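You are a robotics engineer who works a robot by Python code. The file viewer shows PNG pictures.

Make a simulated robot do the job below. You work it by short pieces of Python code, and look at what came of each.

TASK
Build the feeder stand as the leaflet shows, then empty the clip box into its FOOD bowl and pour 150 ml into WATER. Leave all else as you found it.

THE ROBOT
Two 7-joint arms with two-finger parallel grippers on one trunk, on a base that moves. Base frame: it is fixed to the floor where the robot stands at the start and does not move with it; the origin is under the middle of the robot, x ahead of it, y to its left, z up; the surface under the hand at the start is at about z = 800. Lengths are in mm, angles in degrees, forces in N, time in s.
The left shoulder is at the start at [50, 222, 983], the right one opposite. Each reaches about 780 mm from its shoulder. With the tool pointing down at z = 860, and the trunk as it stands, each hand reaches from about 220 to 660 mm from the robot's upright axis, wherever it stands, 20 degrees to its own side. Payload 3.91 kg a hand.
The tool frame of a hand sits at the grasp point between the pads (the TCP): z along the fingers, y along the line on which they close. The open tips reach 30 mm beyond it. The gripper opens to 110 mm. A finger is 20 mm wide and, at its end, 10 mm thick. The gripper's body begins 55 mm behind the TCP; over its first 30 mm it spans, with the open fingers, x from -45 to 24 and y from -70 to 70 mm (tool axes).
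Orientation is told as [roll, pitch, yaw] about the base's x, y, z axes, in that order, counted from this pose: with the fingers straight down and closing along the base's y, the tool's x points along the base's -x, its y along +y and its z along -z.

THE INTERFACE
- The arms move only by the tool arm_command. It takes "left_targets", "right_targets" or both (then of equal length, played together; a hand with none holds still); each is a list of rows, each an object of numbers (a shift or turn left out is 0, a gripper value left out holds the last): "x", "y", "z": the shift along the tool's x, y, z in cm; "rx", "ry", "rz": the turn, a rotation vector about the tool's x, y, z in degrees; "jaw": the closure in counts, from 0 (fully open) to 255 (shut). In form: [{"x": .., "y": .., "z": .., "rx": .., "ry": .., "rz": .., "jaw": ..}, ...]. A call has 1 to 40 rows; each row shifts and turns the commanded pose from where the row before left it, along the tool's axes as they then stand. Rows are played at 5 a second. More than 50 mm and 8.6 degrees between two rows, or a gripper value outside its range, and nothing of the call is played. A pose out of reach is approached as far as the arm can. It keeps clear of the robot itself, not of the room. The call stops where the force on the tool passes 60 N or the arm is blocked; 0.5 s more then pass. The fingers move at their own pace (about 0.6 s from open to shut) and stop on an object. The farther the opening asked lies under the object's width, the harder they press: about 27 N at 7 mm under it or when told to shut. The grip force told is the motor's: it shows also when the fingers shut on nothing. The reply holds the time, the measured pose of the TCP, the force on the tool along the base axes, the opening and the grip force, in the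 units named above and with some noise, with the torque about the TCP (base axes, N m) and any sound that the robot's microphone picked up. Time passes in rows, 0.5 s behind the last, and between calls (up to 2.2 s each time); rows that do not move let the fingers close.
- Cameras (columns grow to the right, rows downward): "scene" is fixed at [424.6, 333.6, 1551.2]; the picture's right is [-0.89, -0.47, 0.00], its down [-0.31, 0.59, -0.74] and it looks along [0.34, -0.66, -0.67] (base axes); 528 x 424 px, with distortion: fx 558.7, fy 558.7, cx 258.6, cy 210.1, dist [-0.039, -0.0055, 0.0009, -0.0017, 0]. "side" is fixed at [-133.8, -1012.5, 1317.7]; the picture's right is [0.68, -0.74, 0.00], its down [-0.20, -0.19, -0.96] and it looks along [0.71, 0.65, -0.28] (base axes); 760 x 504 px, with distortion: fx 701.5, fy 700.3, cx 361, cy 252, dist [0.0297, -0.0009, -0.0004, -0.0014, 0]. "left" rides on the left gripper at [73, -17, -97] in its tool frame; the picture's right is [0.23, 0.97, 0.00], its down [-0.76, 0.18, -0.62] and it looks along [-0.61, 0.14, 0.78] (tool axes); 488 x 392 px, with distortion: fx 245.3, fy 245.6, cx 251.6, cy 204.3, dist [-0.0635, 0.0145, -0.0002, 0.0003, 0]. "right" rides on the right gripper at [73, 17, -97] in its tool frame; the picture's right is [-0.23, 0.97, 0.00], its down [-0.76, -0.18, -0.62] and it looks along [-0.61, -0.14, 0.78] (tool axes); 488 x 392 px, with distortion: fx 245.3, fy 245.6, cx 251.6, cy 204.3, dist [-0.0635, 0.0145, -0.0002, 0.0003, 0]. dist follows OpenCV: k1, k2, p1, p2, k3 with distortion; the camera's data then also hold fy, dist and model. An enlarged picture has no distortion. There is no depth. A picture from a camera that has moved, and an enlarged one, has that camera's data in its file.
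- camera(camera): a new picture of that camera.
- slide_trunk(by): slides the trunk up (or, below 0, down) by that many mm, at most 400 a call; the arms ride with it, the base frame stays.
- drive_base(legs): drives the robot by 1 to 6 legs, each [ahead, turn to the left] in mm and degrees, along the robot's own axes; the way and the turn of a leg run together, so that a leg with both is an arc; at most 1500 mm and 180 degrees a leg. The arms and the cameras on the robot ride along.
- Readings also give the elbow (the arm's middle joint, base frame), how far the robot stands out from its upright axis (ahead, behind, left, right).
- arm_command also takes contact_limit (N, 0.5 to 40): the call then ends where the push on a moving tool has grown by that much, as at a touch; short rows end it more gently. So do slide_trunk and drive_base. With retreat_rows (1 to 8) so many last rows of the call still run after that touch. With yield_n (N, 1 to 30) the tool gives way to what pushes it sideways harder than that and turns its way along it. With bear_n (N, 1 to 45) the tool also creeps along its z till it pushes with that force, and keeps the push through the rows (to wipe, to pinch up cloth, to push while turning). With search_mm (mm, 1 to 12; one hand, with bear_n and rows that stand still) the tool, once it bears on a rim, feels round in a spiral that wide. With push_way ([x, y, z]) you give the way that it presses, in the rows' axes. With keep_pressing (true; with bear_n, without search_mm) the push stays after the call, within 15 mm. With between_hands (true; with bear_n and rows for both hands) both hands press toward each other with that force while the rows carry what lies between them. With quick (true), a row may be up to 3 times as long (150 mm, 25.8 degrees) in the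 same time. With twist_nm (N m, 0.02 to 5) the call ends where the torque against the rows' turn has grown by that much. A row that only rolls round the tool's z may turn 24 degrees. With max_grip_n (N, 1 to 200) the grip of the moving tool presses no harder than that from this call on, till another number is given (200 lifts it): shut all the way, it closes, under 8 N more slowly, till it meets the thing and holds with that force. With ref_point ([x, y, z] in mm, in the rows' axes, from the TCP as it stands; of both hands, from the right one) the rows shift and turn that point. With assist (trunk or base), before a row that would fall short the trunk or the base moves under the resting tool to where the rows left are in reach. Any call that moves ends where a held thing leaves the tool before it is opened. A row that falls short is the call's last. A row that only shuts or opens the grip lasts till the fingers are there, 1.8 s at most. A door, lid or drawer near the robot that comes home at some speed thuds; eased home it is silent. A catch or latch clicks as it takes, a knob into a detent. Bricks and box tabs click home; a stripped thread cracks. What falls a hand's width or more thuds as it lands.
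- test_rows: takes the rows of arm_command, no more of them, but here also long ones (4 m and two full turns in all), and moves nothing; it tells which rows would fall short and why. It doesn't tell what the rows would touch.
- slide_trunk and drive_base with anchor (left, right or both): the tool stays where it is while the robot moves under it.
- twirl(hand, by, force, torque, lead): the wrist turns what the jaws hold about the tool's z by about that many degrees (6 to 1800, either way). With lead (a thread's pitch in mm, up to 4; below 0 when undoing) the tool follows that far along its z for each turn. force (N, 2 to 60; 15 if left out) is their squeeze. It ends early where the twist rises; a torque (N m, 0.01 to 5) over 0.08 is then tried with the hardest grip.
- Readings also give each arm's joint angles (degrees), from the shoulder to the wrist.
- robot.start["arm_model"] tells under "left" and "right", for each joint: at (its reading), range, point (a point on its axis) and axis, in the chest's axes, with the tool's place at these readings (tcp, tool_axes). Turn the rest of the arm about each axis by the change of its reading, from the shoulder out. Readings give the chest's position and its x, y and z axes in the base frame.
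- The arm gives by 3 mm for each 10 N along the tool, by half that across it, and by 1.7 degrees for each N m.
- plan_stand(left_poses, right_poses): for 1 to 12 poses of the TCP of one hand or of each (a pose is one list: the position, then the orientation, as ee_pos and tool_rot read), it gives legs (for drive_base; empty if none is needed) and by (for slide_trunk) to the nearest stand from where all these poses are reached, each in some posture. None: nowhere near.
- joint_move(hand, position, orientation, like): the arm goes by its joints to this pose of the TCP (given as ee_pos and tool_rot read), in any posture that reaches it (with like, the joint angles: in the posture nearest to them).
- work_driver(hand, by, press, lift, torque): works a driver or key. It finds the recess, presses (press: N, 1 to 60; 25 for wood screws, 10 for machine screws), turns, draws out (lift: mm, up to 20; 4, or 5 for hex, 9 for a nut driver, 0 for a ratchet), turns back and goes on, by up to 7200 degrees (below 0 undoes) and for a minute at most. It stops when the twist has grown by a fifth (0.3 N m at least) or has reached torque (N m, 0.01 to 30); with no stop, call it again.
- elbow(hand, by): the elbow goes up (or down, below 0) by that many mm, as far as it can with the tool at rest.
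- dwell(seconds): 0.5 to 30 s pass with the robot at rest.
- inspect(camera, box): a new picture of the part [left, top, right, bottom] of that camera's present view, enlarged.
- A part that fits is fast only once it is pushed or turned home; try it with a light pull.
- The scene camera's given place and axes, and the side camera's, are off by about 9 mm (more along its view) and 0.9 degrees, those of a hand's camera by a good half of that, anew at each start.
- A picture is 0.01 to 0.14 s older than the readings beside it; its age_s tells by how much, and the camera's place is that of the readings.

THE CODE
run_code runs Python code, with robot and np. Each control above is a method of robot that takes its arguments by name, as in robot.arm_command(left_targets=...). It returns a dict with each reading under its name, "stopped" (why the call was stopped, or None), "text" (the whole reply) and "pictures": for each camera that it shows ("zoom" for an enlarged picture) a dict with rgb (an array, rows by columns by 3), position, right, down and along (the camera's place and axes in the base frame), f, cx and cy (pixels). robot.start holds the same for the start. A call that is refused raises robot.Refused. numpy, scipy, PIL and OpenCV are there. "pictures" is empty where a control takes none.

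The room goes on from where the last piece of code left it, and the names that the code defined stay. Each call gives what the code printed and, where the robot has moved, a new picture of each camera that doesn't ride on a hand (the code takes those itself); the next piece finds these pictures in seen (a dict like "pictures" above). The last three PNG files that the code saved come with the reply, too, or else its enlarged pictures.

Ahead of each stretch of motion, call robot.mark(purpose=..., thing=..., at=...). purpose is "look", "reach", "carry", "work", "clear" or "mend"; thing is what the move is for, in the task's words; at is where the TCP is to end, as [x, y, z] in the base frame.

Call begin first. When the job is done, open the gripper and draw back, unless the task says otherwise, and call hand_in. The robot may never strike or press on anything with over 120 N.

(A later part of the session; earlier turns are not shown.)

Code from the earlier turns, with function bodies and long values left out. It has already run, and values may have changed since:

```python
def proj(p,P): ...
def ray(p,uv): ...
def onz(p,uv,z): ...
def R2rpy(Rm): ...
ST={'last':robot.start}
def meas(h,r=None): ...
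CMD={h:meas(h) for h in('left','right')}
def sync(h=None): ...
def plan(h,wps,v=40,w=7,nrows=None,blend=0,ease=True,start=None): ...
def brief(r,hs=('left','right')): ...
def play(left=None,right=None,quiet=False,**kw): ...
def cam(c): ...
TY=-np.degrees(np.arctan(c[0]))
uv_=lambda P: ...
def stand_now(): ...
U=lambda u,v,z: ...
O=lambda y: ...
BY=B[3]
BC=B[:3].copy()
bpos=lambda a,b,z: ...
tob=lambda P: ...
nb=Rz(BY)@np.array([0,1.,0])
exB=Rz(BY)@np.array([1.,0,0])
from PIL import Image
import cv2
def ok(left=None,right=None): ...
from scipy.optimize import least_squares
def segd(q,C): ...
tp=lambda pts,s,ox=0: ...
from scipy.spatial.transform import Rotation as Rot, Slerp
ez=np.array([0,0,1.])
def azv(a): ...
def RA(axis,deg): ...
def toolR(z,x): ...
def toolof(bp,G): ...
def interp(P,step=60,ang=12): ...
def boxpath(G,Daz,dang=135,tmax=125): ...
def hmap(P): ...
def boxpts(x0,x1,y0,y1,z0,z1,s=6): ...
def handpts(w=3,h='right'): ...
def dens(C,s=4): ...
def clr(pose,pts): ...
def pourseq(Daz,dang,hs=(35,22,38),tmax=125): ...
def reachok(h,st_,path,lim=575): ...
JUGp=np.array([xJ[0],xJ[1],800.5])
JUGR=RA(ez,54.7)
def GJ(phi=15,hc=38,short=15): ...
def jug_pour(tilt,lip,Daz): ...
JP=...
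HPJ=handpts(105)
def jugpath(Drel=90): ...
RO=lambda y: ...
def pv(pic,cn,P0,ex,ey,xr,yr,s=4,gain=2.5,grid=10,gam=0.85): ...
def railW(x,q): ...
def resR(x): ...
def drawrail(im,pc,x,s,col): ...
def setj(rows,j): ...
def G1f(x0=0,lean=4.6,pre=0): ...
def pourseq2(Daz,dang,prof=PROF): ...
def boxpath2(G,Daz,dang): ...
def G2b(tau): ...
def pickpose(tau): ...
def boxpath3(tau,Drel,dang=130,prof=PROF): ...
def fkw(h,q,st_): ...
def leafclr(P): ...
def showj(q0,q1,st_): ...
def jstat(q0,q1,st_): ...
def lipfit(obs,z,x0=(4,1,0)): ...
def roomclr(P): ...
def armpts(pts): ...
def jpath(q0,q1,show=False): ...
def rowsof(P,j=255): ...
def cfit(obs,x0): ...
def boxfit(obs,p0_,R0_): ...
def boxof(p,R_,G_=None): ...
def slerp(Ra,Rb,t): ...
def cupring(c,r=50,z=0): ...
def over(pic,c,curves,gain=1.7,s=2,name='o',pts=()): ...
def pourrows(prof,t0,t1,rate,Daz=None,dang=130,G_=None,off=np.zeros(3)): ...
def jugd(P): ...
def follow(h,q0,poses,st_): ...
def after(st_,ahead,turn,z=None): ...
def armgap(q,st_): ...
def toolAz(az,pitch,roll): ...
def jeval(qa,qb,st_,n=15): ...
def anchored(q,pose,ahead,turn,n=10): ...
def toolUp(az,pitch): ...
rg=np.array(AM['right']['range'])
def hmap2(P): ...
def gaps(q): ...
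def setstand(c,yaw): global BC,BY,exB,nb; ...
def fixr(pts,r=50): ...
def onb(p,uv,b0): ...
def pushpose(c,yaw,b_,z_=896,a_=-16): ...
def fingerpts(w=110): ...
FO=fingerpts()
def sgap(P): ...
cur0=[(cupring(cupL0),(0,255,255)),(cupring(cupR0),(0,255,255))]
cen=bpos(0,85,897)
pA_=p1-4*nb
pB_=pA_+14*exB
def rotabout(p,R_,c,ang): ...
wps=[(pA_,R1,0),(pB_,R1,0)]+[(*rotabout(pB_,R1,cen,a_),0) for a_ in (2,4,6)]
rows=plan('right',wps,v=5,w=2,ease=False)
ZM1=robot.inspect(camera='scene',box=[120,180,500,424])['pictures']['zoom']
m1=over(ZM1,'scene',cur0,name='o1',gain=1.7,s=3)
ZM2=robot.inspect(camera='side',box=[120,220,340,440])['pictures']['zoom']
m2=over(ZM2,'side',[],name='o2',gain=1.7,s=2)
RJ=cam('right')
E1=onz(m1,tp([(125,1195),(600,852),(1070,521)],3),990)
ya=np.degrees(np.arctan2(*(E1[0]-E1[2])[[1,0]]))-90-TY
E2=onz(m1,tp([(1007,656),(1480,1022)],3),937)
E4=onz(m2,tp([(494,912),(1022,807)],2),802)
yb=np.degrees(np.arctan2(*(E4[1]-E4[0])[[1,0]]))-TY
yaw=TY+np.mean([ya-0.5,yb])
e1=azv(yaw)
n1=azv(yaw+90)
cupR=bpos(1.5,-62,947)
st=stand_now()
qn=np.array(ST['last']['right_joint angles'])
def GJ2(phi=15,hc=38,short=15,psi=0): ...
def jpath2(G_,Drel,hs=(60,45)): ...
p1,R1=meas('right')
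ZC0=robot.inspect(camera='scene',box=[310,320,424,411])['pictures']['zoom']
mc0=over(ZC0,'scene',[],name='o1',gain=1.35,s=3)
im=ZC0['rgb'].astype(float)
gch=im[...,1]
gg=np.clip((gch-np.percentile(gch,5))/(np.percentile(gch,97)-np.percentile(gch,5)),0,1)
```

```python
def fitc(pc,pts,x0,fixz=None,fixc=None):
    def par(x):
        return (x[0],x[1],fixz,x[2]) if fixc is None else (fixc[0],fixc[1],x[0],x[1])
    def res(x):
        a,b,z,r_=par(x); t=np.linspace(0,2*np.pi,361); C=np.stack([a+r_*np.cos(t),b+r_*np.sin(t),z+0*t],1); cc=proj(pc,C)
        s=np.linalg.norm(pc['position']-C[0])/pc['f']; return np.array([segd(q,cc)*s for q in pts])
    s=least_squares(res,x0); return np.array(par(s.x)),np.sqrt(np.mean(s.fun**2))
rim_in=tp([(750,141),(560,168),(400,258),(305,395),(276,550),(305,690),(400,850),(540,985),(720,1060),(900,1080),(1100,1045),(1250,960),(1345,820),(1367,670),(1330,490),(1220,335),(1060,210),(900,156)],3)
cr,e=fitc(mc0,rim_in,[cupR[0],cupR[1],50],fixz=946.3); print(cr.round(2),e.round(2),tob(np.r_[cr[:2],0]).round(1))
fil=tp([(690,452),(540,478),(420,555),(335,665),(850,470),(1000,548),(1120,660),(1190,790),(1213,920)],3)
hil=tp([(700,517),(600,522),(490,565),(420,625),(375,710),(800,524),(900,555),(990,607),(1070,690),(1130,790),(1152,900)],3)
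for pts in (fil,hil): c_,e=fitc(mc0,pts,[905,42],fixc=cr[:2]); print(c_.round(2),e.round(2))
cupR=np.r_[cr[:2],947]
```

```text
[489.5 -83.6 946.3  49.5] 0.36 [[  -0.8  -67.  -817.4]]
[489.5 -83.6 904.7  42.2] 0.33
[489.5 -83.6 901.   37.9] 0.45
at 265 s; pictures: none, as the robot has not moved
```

```python
GG=GJ2(15,38,15,10); g0=toolof((JUGp,JUGR),GG); print('grasp',uv_(g0[0]).round(1),np.round(R2rpy(g0[1]),1))
p1,R1=CMD['right']; pre=g0[0]-92*g0[1][:,2]
wps=[(p1-32*nb-14*exB,R1,0),(U(535,-185,905),slerp(R1,g0[1],0.55),0),(pre-12*g0[1][:,2]+[0,0,4],g0[1],0),(pre,g0[1],0)]
rows=plan('right',wps,v=25,w=7.5,blend=0.6)
F=follow('right',qn,[x[:2] for x in rows],st)
for (p,R_,j),(q,pts) in zip(rows,F):
    Ph=np.vstack([p+HPJ@R_.T,p+FO@R_.T]); print(uv_(p).round(),min(sgap(Ph).values()),round(jugd(Ph)),round(Ph[:,2].min()-800),q.round(),uv_(pts[3]).round())
for Drel in (100,95):
    P_=jpath2(GG,Drel,(52,34)); print(Drel,[int(clr(b,HPJ)) for b in P_[-3:]],[int(clr(boxof(*b,GG),JP)) for b in P_[-4:]])
    ok(right=rows+rowsof(P_[1:],0))
```

```text
grasp [ 673.2 -231.7  842.4] [  0.   75.  154.7]
[511. -65. 898.] 0 113 67 [  90.   39. -100.   61.   96.  -72.   -6.] [ 464. -376. 1128.]
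[504. -84. 898.] 5 105 66 [  91.   43. -101.   69.   94.  -72.   -2.] [ 473. -396. 1132.]
[506. -97. 899.] 10 102 64 [  93.   43. -103.   71.   92.  -76.   -4.] [ 473. -395. 1137.]
[ 510. -109.  900.] 14 101 61 [  94.   42. -105.   72.   89.  -79.   -7.] [ 472. -394. 1142.]
[ 514. -121.  900.] 19 101 58 [  95.   42. -108.   74.   86.  -81.   -9.] [ 471. -393. 1146.]
[ 518. -132.  901.] 25 92 56 [  96.   42. -110.   76.   83.  -84.  -11.] [ 471. -392. 1150.]
[ 521. -144.  902.] 32 84 55 [  97.   42. -112.   79.   80.  -86.  -13.] [ 471. -392. 1154.]
[ 525. -156.  903.] 40 77 54 [  98.   42. -115.   82.   77.  -89.  -15.] [ 471. -393. 1157.]
[ 529. -168.  904.] 49 70 55 [  99.   42. -118.   85.   74.  -91.  -17.] [ 471. -394. 1160.]
[ 533. -179.  905.] 57 64 56 [ 100.   42. -120.   88.   70.  -93.  -19.] [ 471. -395. 1163.]
[ 538. -188.  903.] 59 60 56 [ 101.   41. -123.   90.   66.  -94.  -21.] [ 470. -393. 1163.]
[ 543. -193.  898.] 61 57 54 [ 100.   40. -126.   91.   62.  -95.  -23.] [ 469. -389. 1162.]
[ 549. -198.  894.] 64 54 53 [ 100.   39. -129.   92.   58.  -96.  -25.] [ 467. -385. 1160.]
[ 554. -203.  889.] 71 52 52 [ 100.   39. -133.   93.   54.  -96.  -26.] [ 465. -381. 1158.]
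[ 560. -208.  885.] 72 49 52 [  99.   38. -136.   94.   50.  -97.  -28.] [ 463. -377. 1156.]
[ 565. -213.  880.] 78 47 52 [  99.   37. -140.   95.   46.  -97.  -29.] [ 462. -374. 1153.]
[ 571. -219.  875.] 90 45 46 [  98.   36. -144.   96.   41.  -98.  -30.] [ 460. -370. 1150.]
[ 579. -222.  870.] 91 39 41 [  97.   36. -146.   95.   39.  -97.  -31.] [ 460. -369. 1146.]
[ 585. -222.  866.] 91 35 37 [  97.   36. -146.   94.   38.  -96.  -31.] [ 461. -370. 1143.]
100 [35, 18, 29] [134, 54, 35, 37]
every row is in reach
95 [35, 21, 28] [141, 55, 35, 37]
every row is in reach
at 265 s; pictures: scene, side
```

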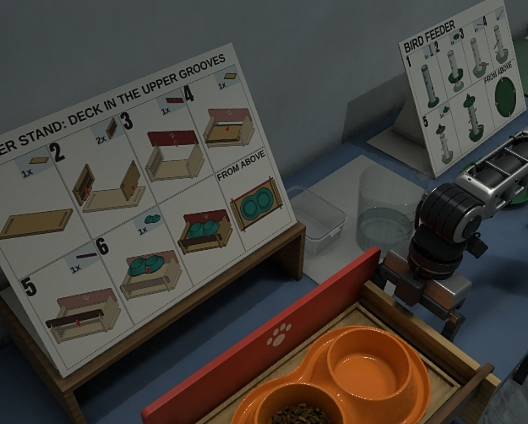

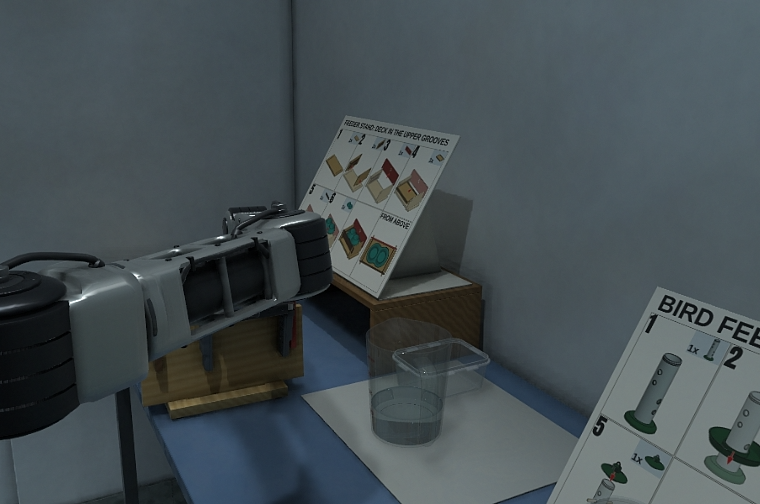

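```python
wps=[(p1-14*nb-10*exB,R1,0),(p1-50*nb-12*exB,R1,0),(U(535,-190,905),slerp(R1,g0[1],0.55),0),(pre-12*g0[1][:,2]+[0,0,4],g0[1],0),(pre,g0[1],0)]
rows=plan('right',wps,v=25,w=7.5,blend=0.5)
print([min(sgap(np.vstack([p+HPJ@R_.T,p+FO@R_.T])).values()) for p,R_,j in rows])
if ok(right=rows+rowsof(jpath2(GG,97,(54,34))[1:],0)):
    robot.mark(purpose='reach',thing='jug',at=[float(x) for x in g0[0]])
    r=play(right=rows)
p1,R1=meas('right'); print('err in tool axes',((p1-pre)@R1).round(1),np.degrees(Rot.from_matrix(g0[1].T@R1).as_rotvec()).round(1))
def jugcurves(Jp=JUGp,JR=JUGR):
    t=np.linspace(0,2*np.pi,73); out=[]
    for z,col in ((145.3,(0,255,0)),(38,(255,255,0)),(1.5,(0,255,0))):
        r_=50+0.0654*(z-1.5); out.append((Jp+np.stack([r_*np.cos(t),r_*np.sin(t),z+0*t],1)@JR.T,col))
    return out
RJ=cam('right'); m3=over(RJ,'right',jugcurves(),gain=1.3,name='o3',s=3)
ZM2=robot.inspect(camera='side',box=[280,290,500,460])['pictures']['zoom']; m2=over(ZM2,'side',jugcurves(),name='o2',gain=1.7,s=2)
ZM1=robot.inspect(camera='scene',box=[330,140,500,290])['pictures']['zoom']; m1=over(ZM1,'scene',jugcurves(),name='o1',gain=1.7,s=3)
```

```text
[0, 4, 13, 16, 20, 25, 31, 38, 46, 54, 63, 64, 65, 67, 73, 74, 80, 90, 91, 91]
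every row is in reach
  resync right err 7.3 2.3
t 269.9 stopped: None base [-164.7, -422.1, 43.1] chest z 1134.3
  right [477.8, -396.8, 861.6] [-4.9, 74.8, 148.1] F [-0.4, -1.1, -1.3] T [-0.01, -0.03, 0.05] w 110.0 0.0 
     q [88.3, 40.2, -133.1, 91.9, 30.9, -101.5, -36.4] elb [318.1, -520.8, 1112.4]
   right joints allow a turn about the tool's z of : [280.0, -140.0]
   stops so far : 2, the hardest at 70 N
err in tool axes [-5.5 -4.2 -2.4] [-1.5 -0.1  1.7]
at 270 s; pictures: scene, side, o3.png, o2.png, o1.png
```

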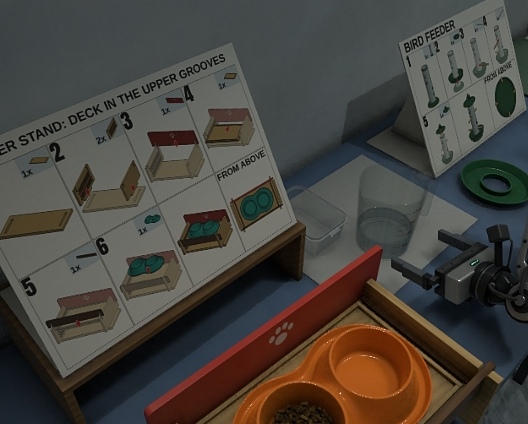

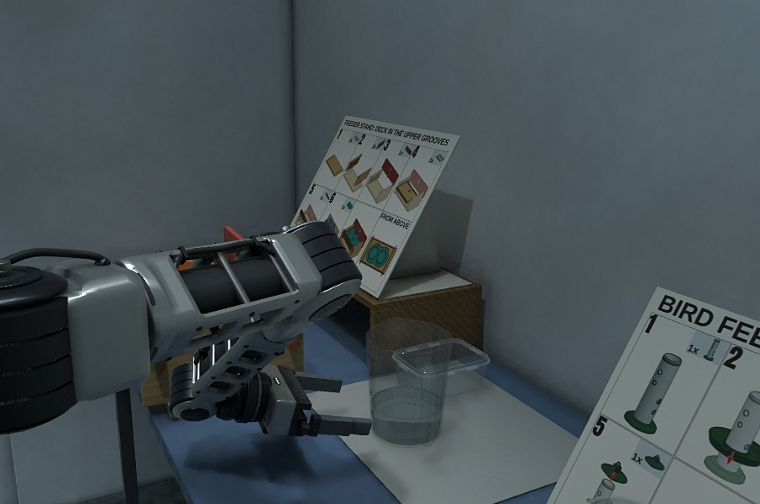

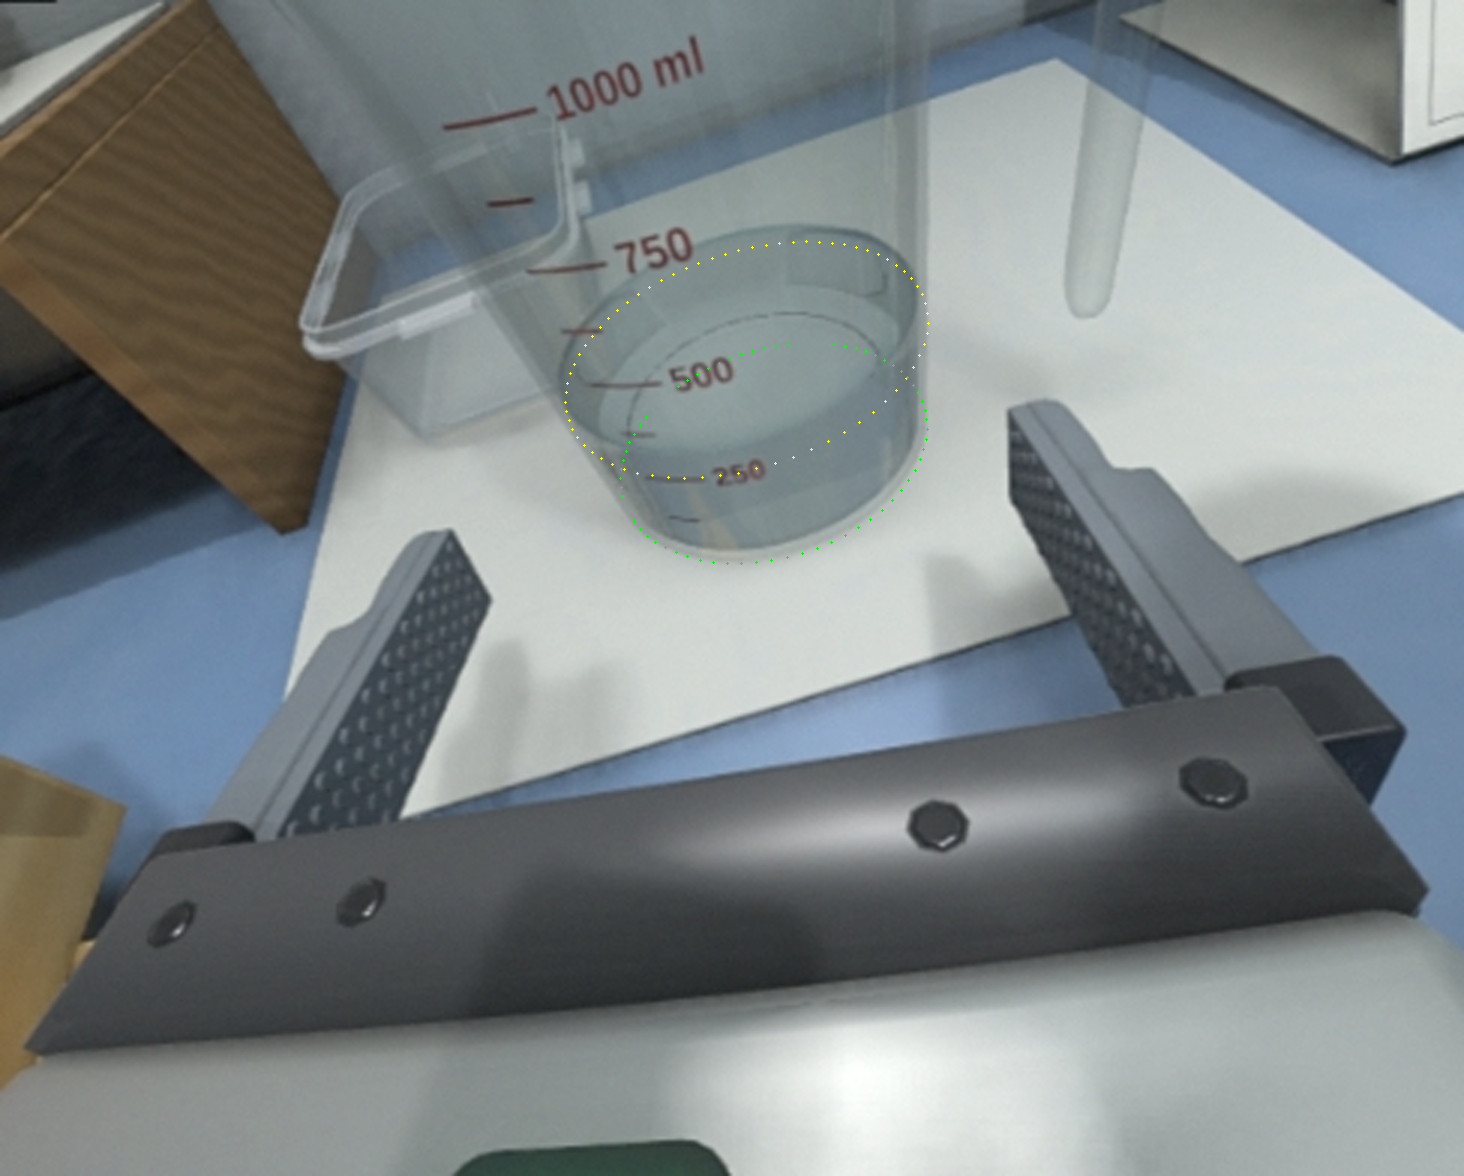

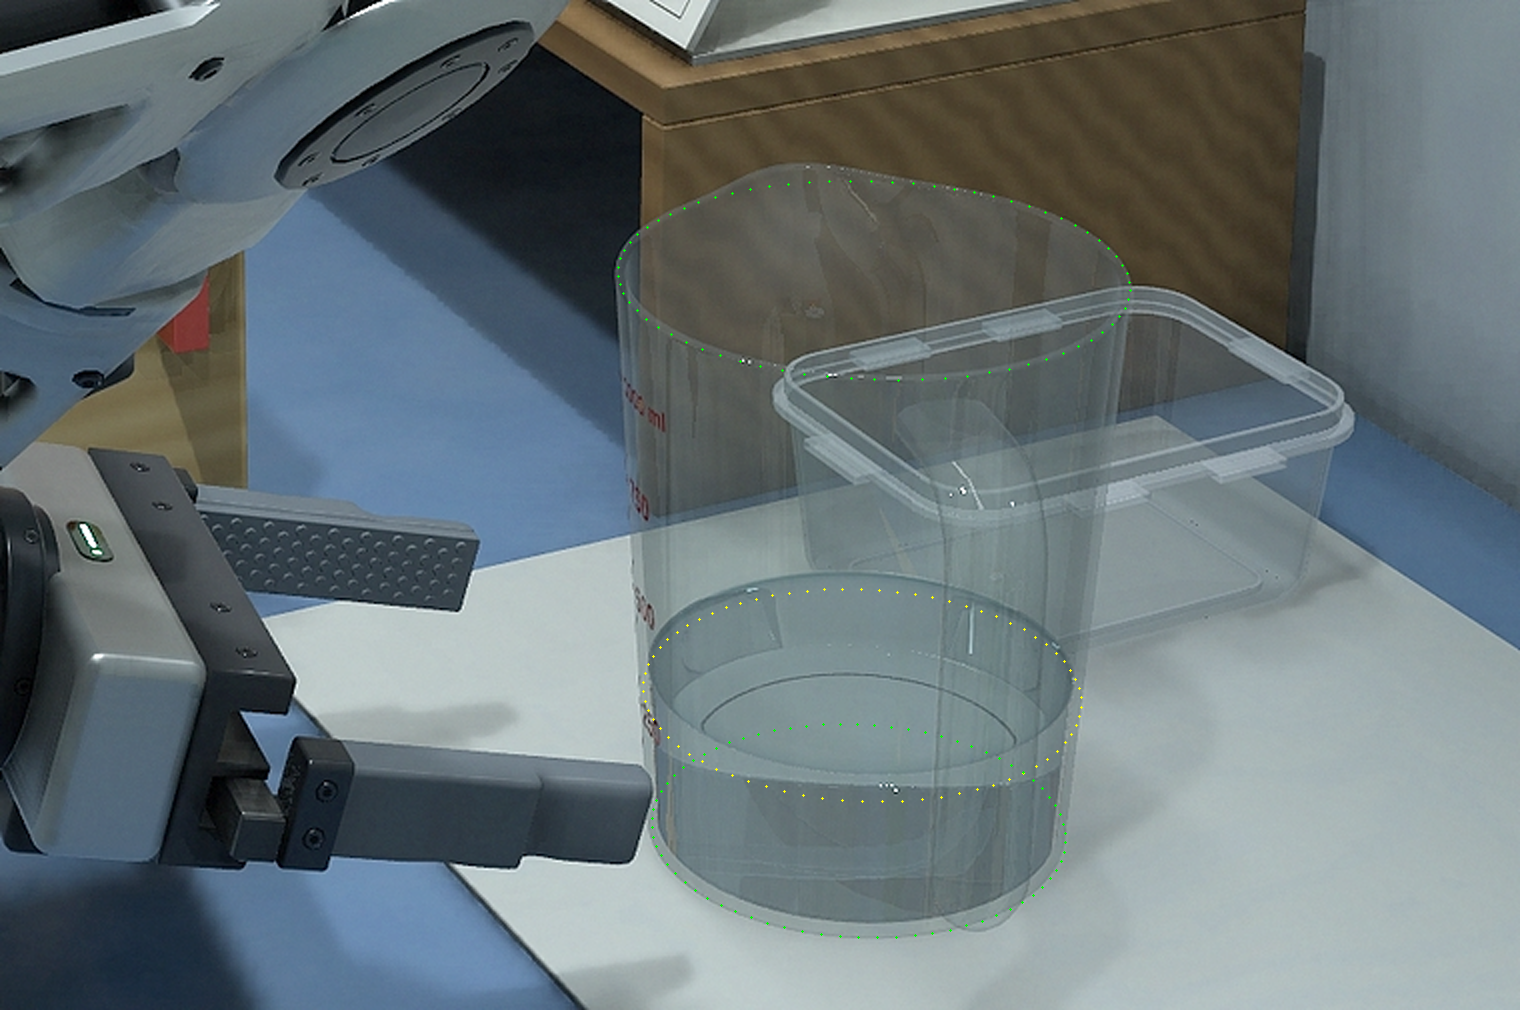

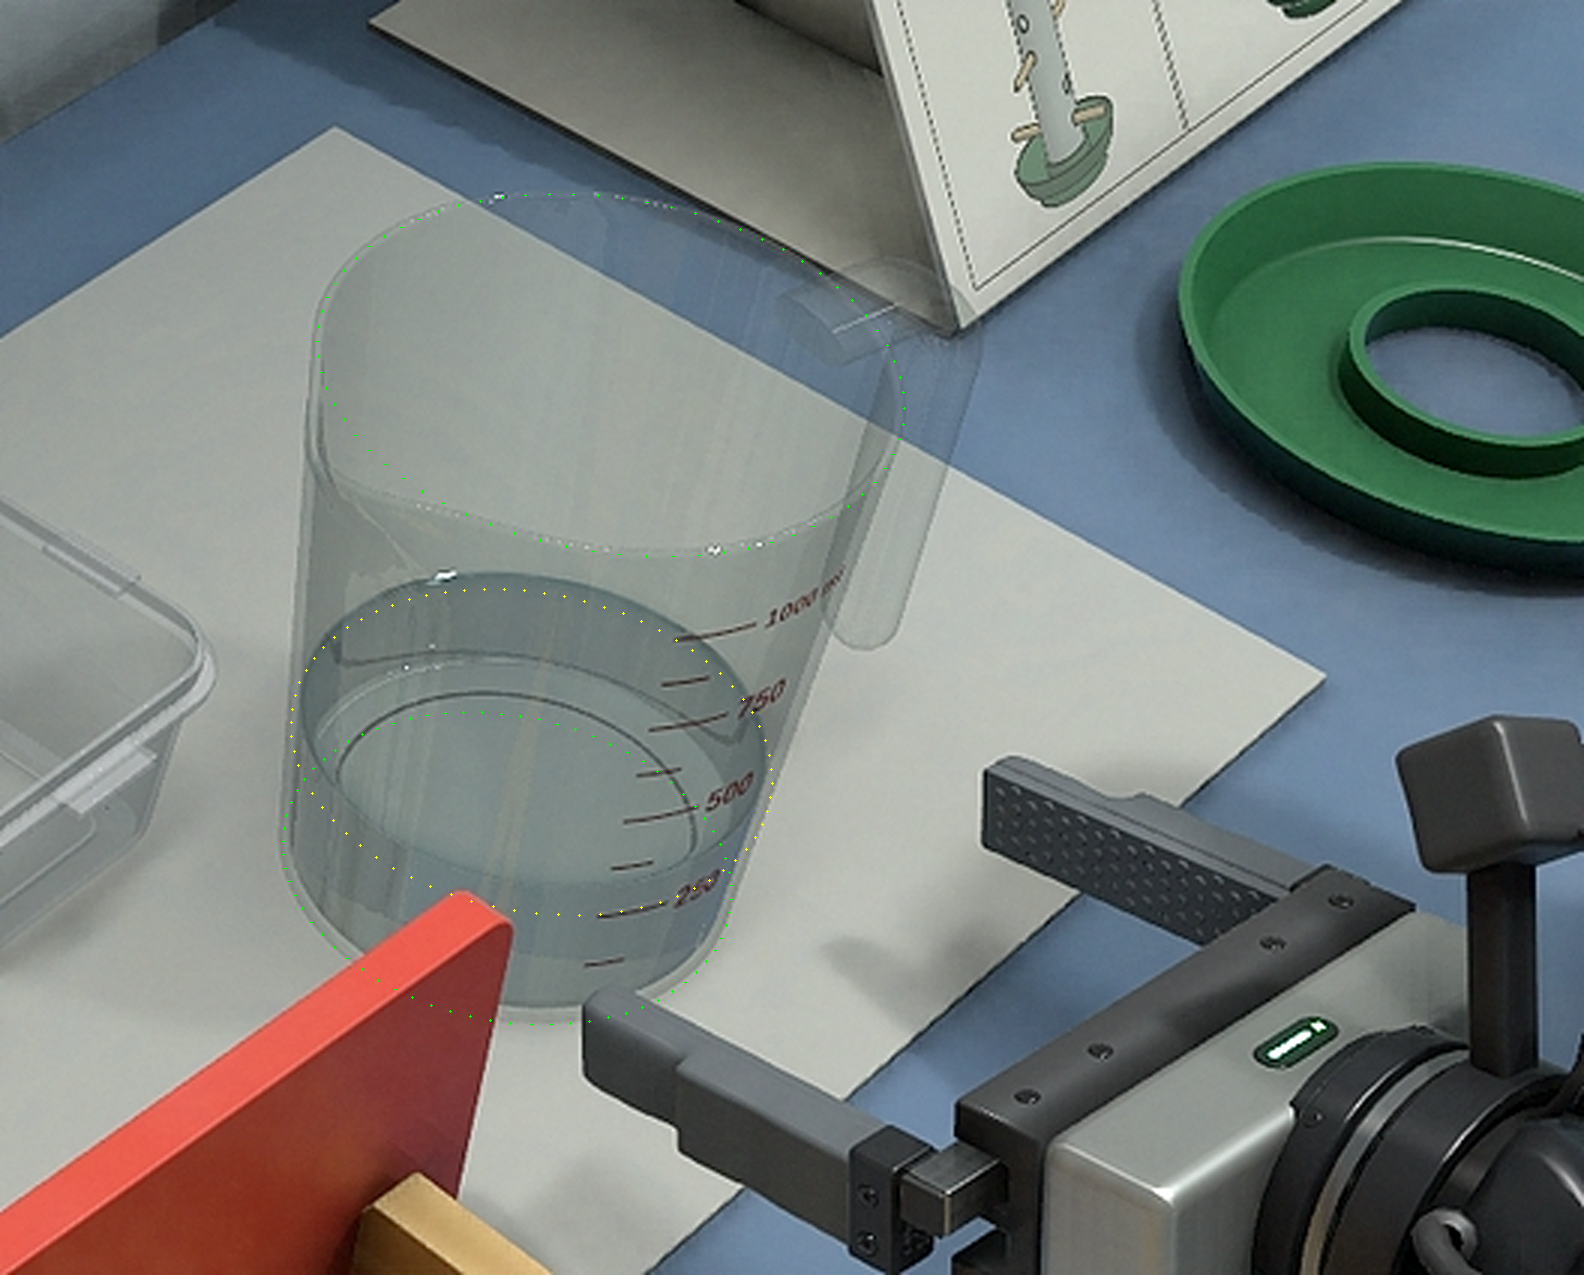

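```python
im=RJ['rgb'].astype(float).mean(2); big=cv2.resize(im,None,fx=3,fy=3,interpolation=cv2.INTER_CUBIC)
hp=big-cv2.GaussianBlur(big,(0,0),12); Image.fromarray(np.clip(128+hp*6,0,255).astype('uint8')[0:720,200:1200]).resize((1500,1080)).save('/tmp/o1.png')
def silres(pc,pts,c):
    o=[]
    for v in ray(pc,pts):
        ts=np.linspace(20,400,1521); P=pc['position']+ts[:,None]*v; d=np.hypot(P[:,0]-c[0],P[:,1]-c[1])-(50+0.0654*(P[:,2]-802)); k=d.argmin(); o.append((round(d[k],1),round(P[k,2])))
    return o
print('right',silres(m3,tp([(928,60),(928,180),(927,290),(926,380)],3),JUGp))
print('left',silres(m3,tp([(322,130),(430,268),(545,412),(615,505)],3),JUGp))
print('fingertips model',(proj(m3,np.array([p1+R1@[10,55,30],p1+R1@[-10,55,30],p1+R1@[10,-55,30],p1+R1@[-10,-55,30]]))*3+1).round())
```

```text
right [(np.float64(-0.1), 899), (np.float64(-0.1), 875), (np.float64(-0.2), 847), (np.float64(-0.3), 819)]
left [(np.float64(7.8), 924), (np.float64(6.2), 894), (np.float64(3.4), 850), (np.float64(1.9), 811)]
fingertips model [[1009.  399.]
 [1011.  492.]
 [ 462.  518.]
 [ 503.  593.]]
at 270 s; pictures: o1.png
```

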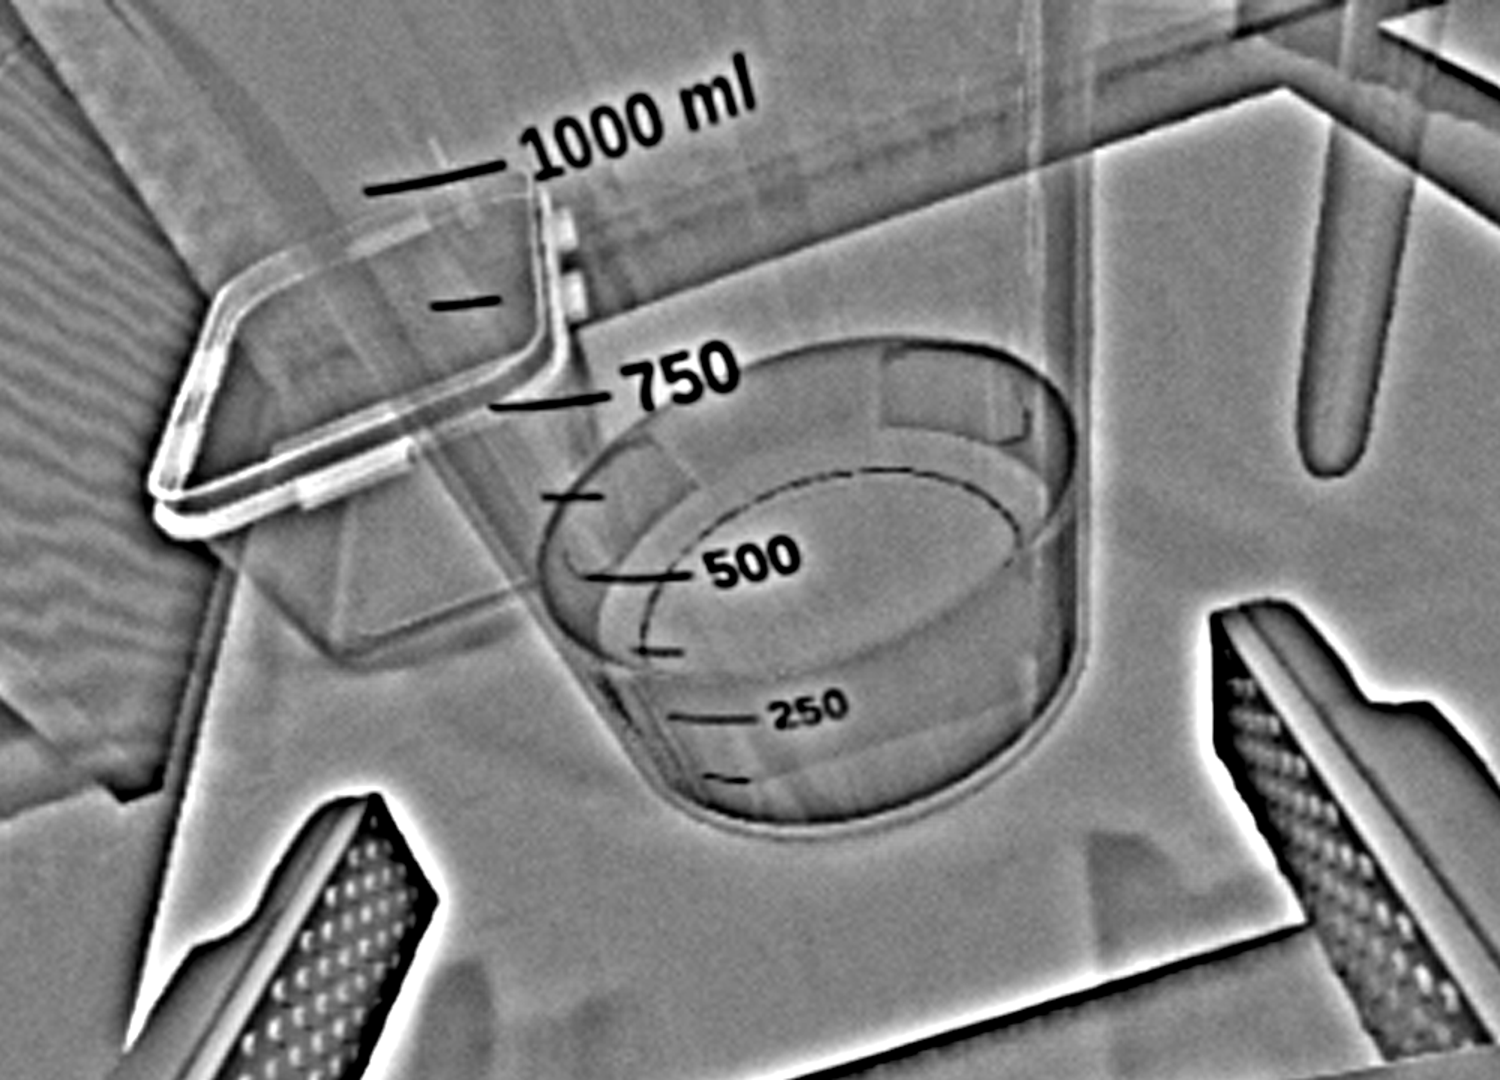

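```python
gt=g0[0]+1.0*g0[1][:,1]; sync('right')
rows=plan('right',[(gt-60*g0[1][:,2],g0[1],0),(gt-40*g0[1][:,2],g0[1],0)],v=14,w=1.2)
r=play(right=rows); p1,R1=meas('right'); e=(p1-gt)@g0[1]; print('err',e.round(1),np.degrees(Rot.from_matrix(g0[1].T@R1).as_rotvec()).round(1))
if abs(e[1])<3.5 and not r['stopped']:
    sync('right'); rows=plan('right',[(gt-30*g0[1][:,2],g0[1],0),(gt,g0[1],0)],v=5,w=1,ease=False)
    r=play(right=rows,contact_limit=5); p1,R1=meas('right'); print('err',((p1-gt)@g0[1]).round(1),np.degrees(Rot.from_matrix(g0[1].T@R1).as_rotvec()).round(1))
RJ=cam('right'); m3=over(RJ,'right',jugcurves(),gain=1.3,name='o3',s=3)
ZM2=robot.inspect(camera='side',box=[280,290,500,460])['pictures']['zoom']; m2=over(ZM2,'side',jugcurves(),name='o2',gain=1.7,s=2)
ZM1=robot.inspect(camera='scene',box=[330,140,500,290])['pictures']['zoom']; m1=over(ZM1,'scene',jugcurves(),name='o1',gain=1.7,s=3)
```

```text
resync right err 5.6 1.4
t 271.5 stopped: None base [-164.7, -422.1, 43.1] chest z 1136.1
  right [520.9, -423.0, 857.0] [4.0, 74.1, 158.5] F [-4.6, 2.9, 9.8] T [-0.23, 0.84, -0.3] w 110.0 0.1 
     q [82.0, 47.5, -124.1, 85.9, 21.6, -94.4, -47.1] elb [315.9, -560.9, 1096.1]
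   right joints allow a turn about the tool's z of : [290.0, -130.0]
   stops so far : 2, the hardest at 70 N
err [  3.2  -0.1 -44.7] [-0.3 -0.9 -1. ]
  resync right err 36.7 1.0
t 272.6 stopped: stopped in row 3 (right hand): the force on the tool changed by as much as was asked; the commanded pose now lies on the row's line, as far along as the tool got base [-164.7, -422.2, 43.1] chest z 1135.5
  right [528.4, -426.1, 855.5] [2.2, 74.2, 156.8] F [0.3, 0.7, 1.8] T [-0.03, 0.16, -0.04] w 110.0 0.0 
     q [81.8, 47.7, -124.1, 84.7, 21.1, -93.0, -47.0] elb [317.8, -560.3, 1093.8]
   right joints allow a turn about the tool's z of : [290.0, -130.0]
   stops so far : 2, the hardest at 70 N
   stopped in row 3 (right hand) : the force on the tool changed by as much as was asked; the commanded pose now lies on the row's line, as far along as the tool got
err [  3.8  -0.5 -36.5] [-0.2 -0.8 -0.6]
at 273 s; pictures: scene, side, o3.png, o2.png, o1.png
```

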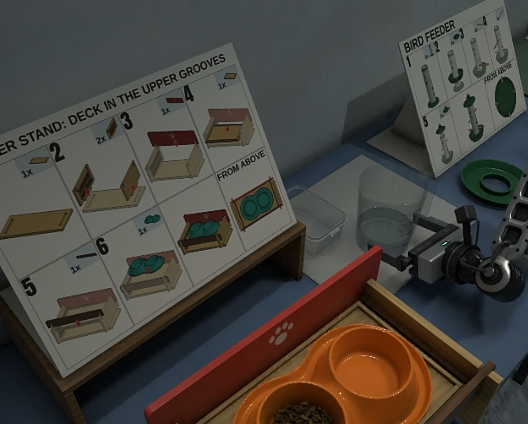

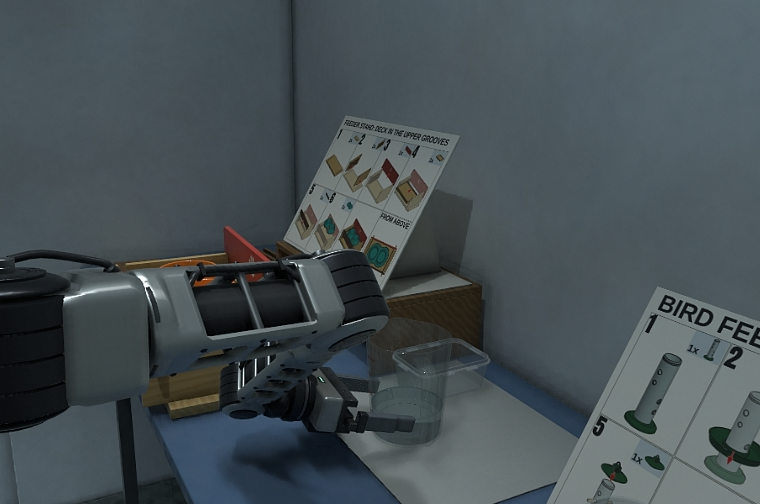

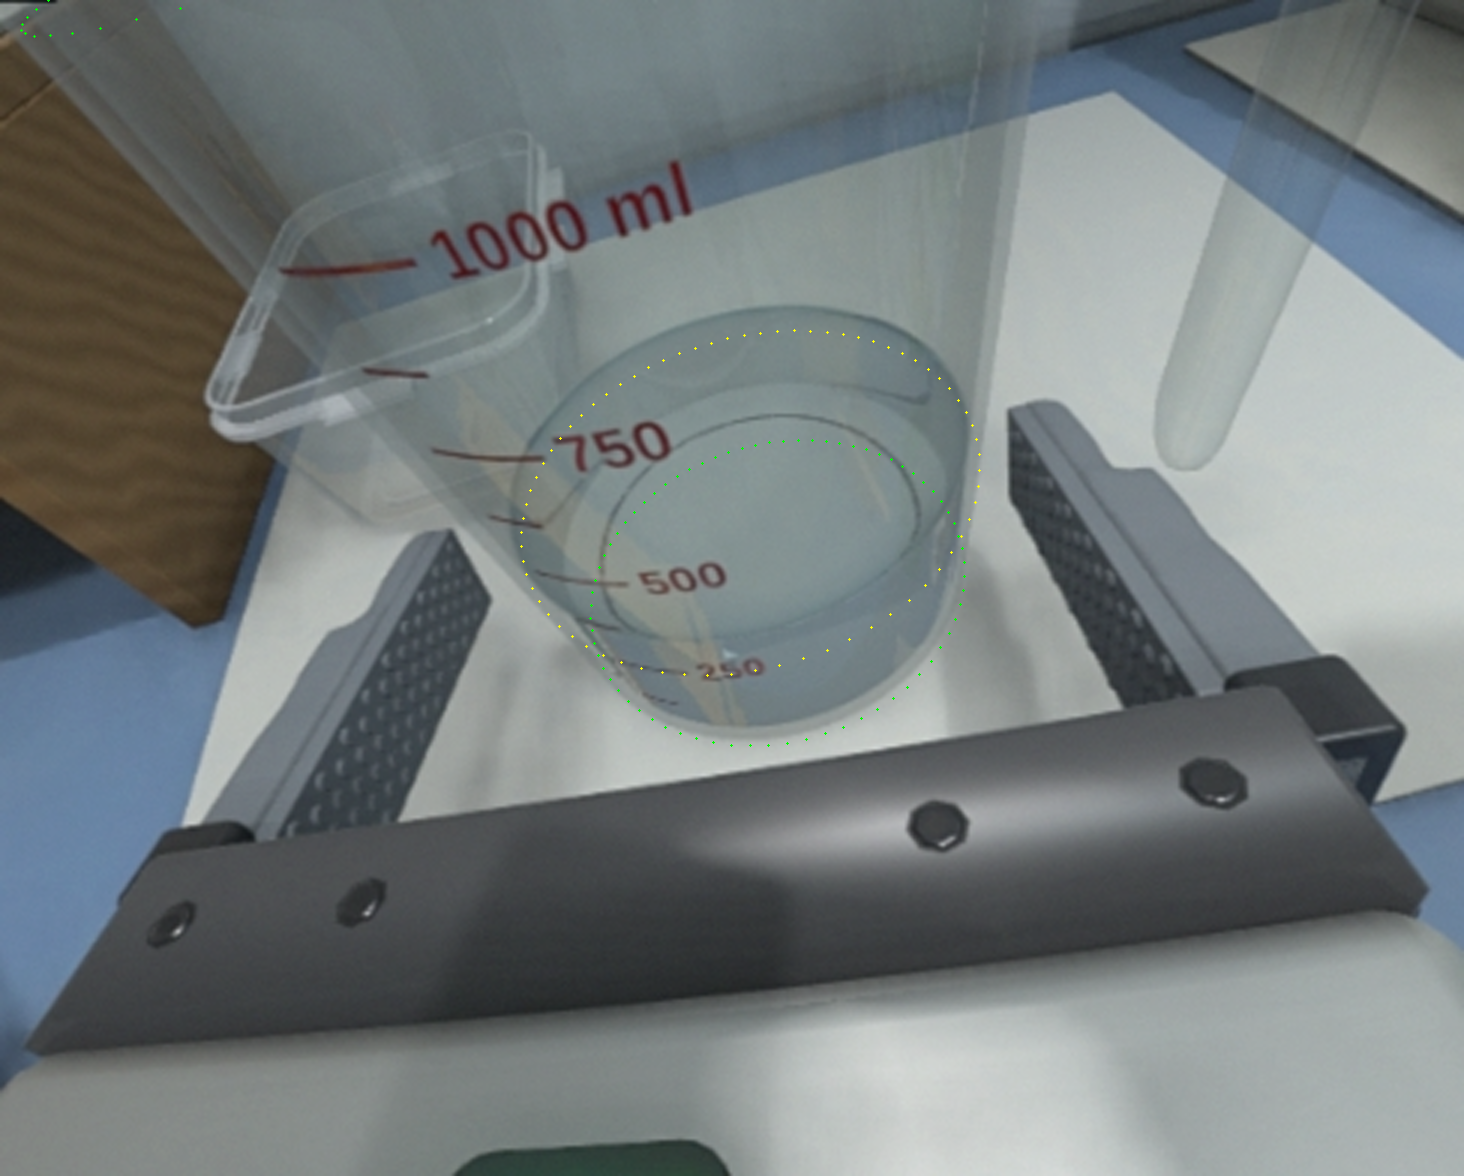

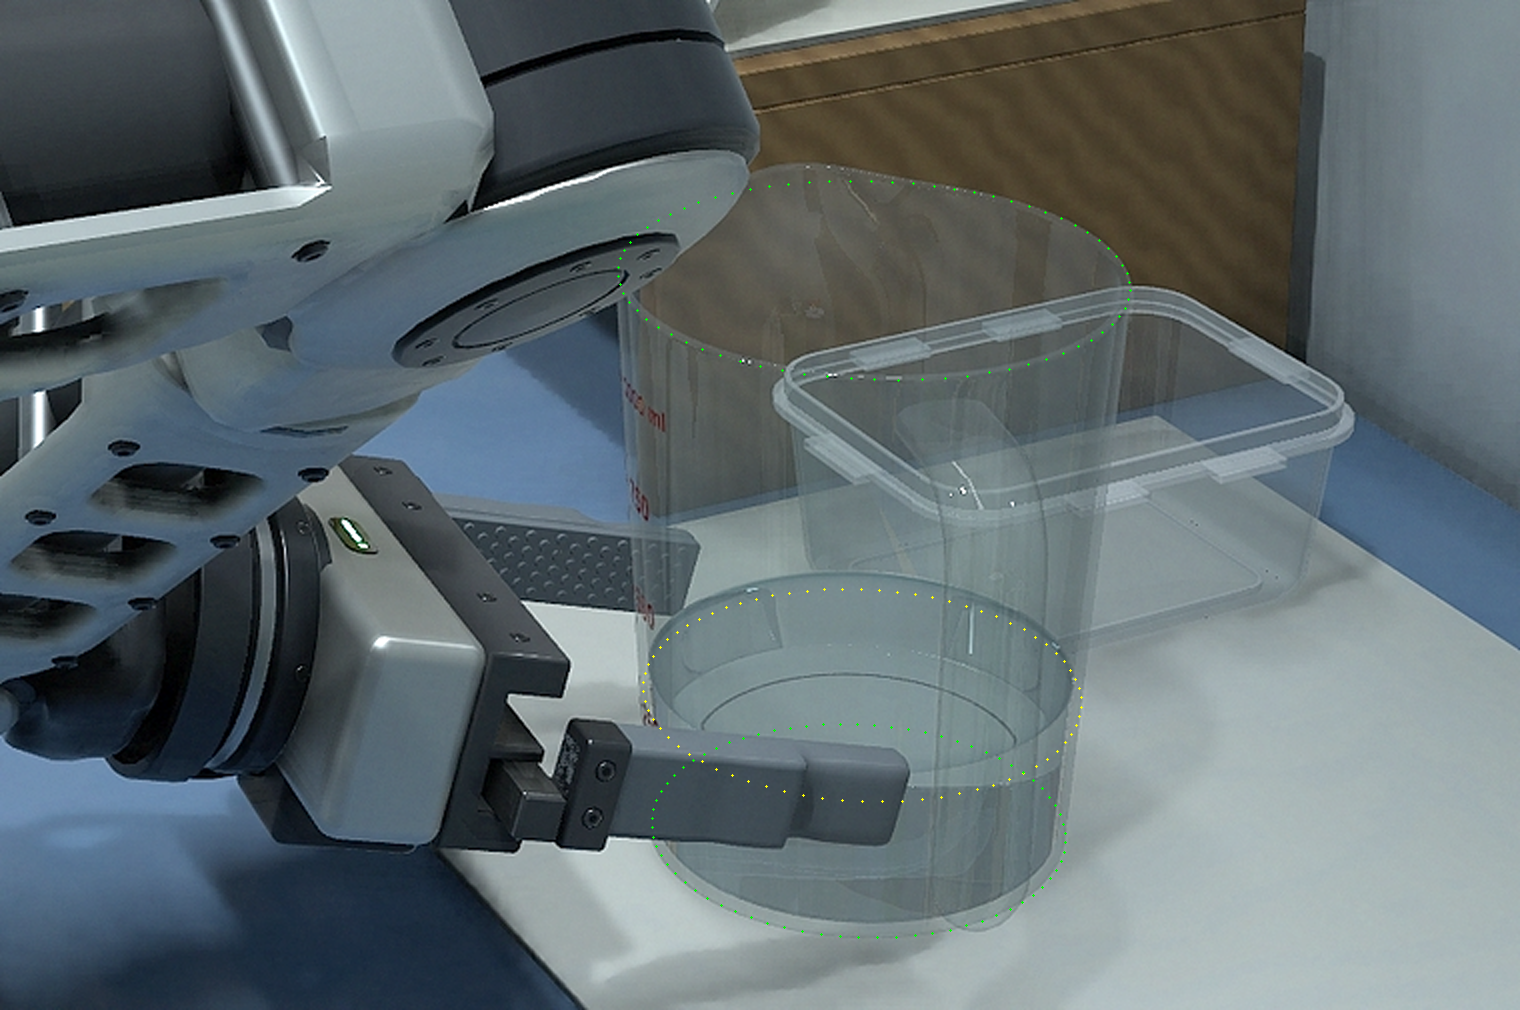

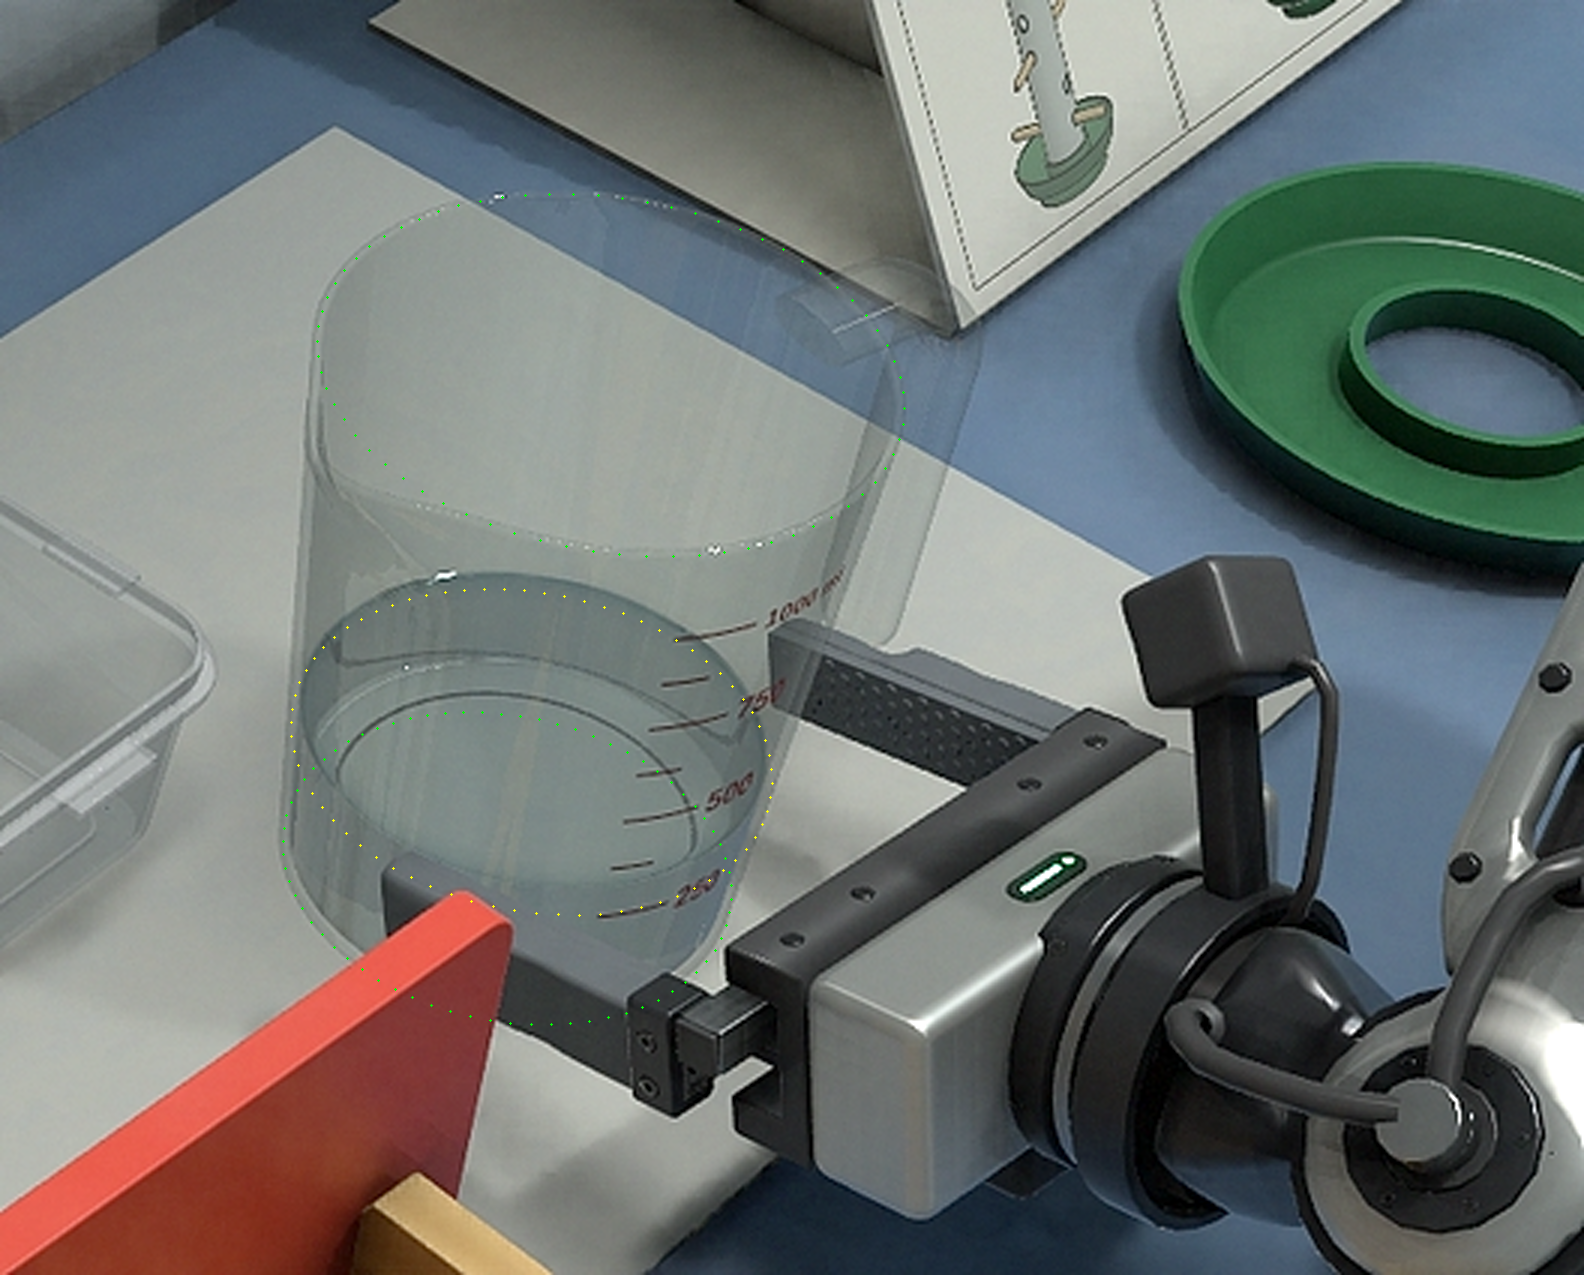

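```python
r=robot.dwell(seconds=0.6); ST['last']=r; brief(r,['right'])
p1,R1=meas('right'); print('err',((p1-gt)@g0[1]).round(1))
foot=np.array([[*(p1+R1@[x,y,z])[:2],800.5] for x,y,z in [(-20,y,z) for y in np.linspace(-70,70,15) for z in (-55,-100)]])
ZM2=robot.inspect(camera='side',box=[270,370,400,470])['pictures']['zoom']; m2=over(ZM2,'side',[(foot,(0,255,0))],name='o2',gain=2.4,s=2)
ZM1=robot.inspect(camera='scene',box=[390,190,528,330])['pictures']['zoom']; m1=over(ZM1,'scene',[(foot,(0,255,0))],name='o1',gain=2.0,s=3)
print(HPJ[:,0].min(), (p1+HPJ@R1.T)[:,2].min())
```

```text
t 273.2 stopped: None base [-164.7, -422.1, 43.1] chest z 1135.6
  right [528.3, -426.0, 855.4] [2.2, 74.2, 156.9] F [1.3, -0.3, 3.2] T [-0.04, 0.19, 0.01] w 110.0 0.0 
     q [81.8, 47.7, -124.2, 84.7, 21.0, -93.0, -47.0] elb [317.8, -560.3, 1093.8]
   left_mean force : [0.15, 0.01, 0.08]
   right_mean force : [1.03, 0.6, 2.05]
   stops so far : 2, the hardest at 70 N
err [  3.7  -0.6 -36.6]
-57.858714915069804 826.3747177654625
at 273 s; pictures: scene, side, o2.png, o1.png
```

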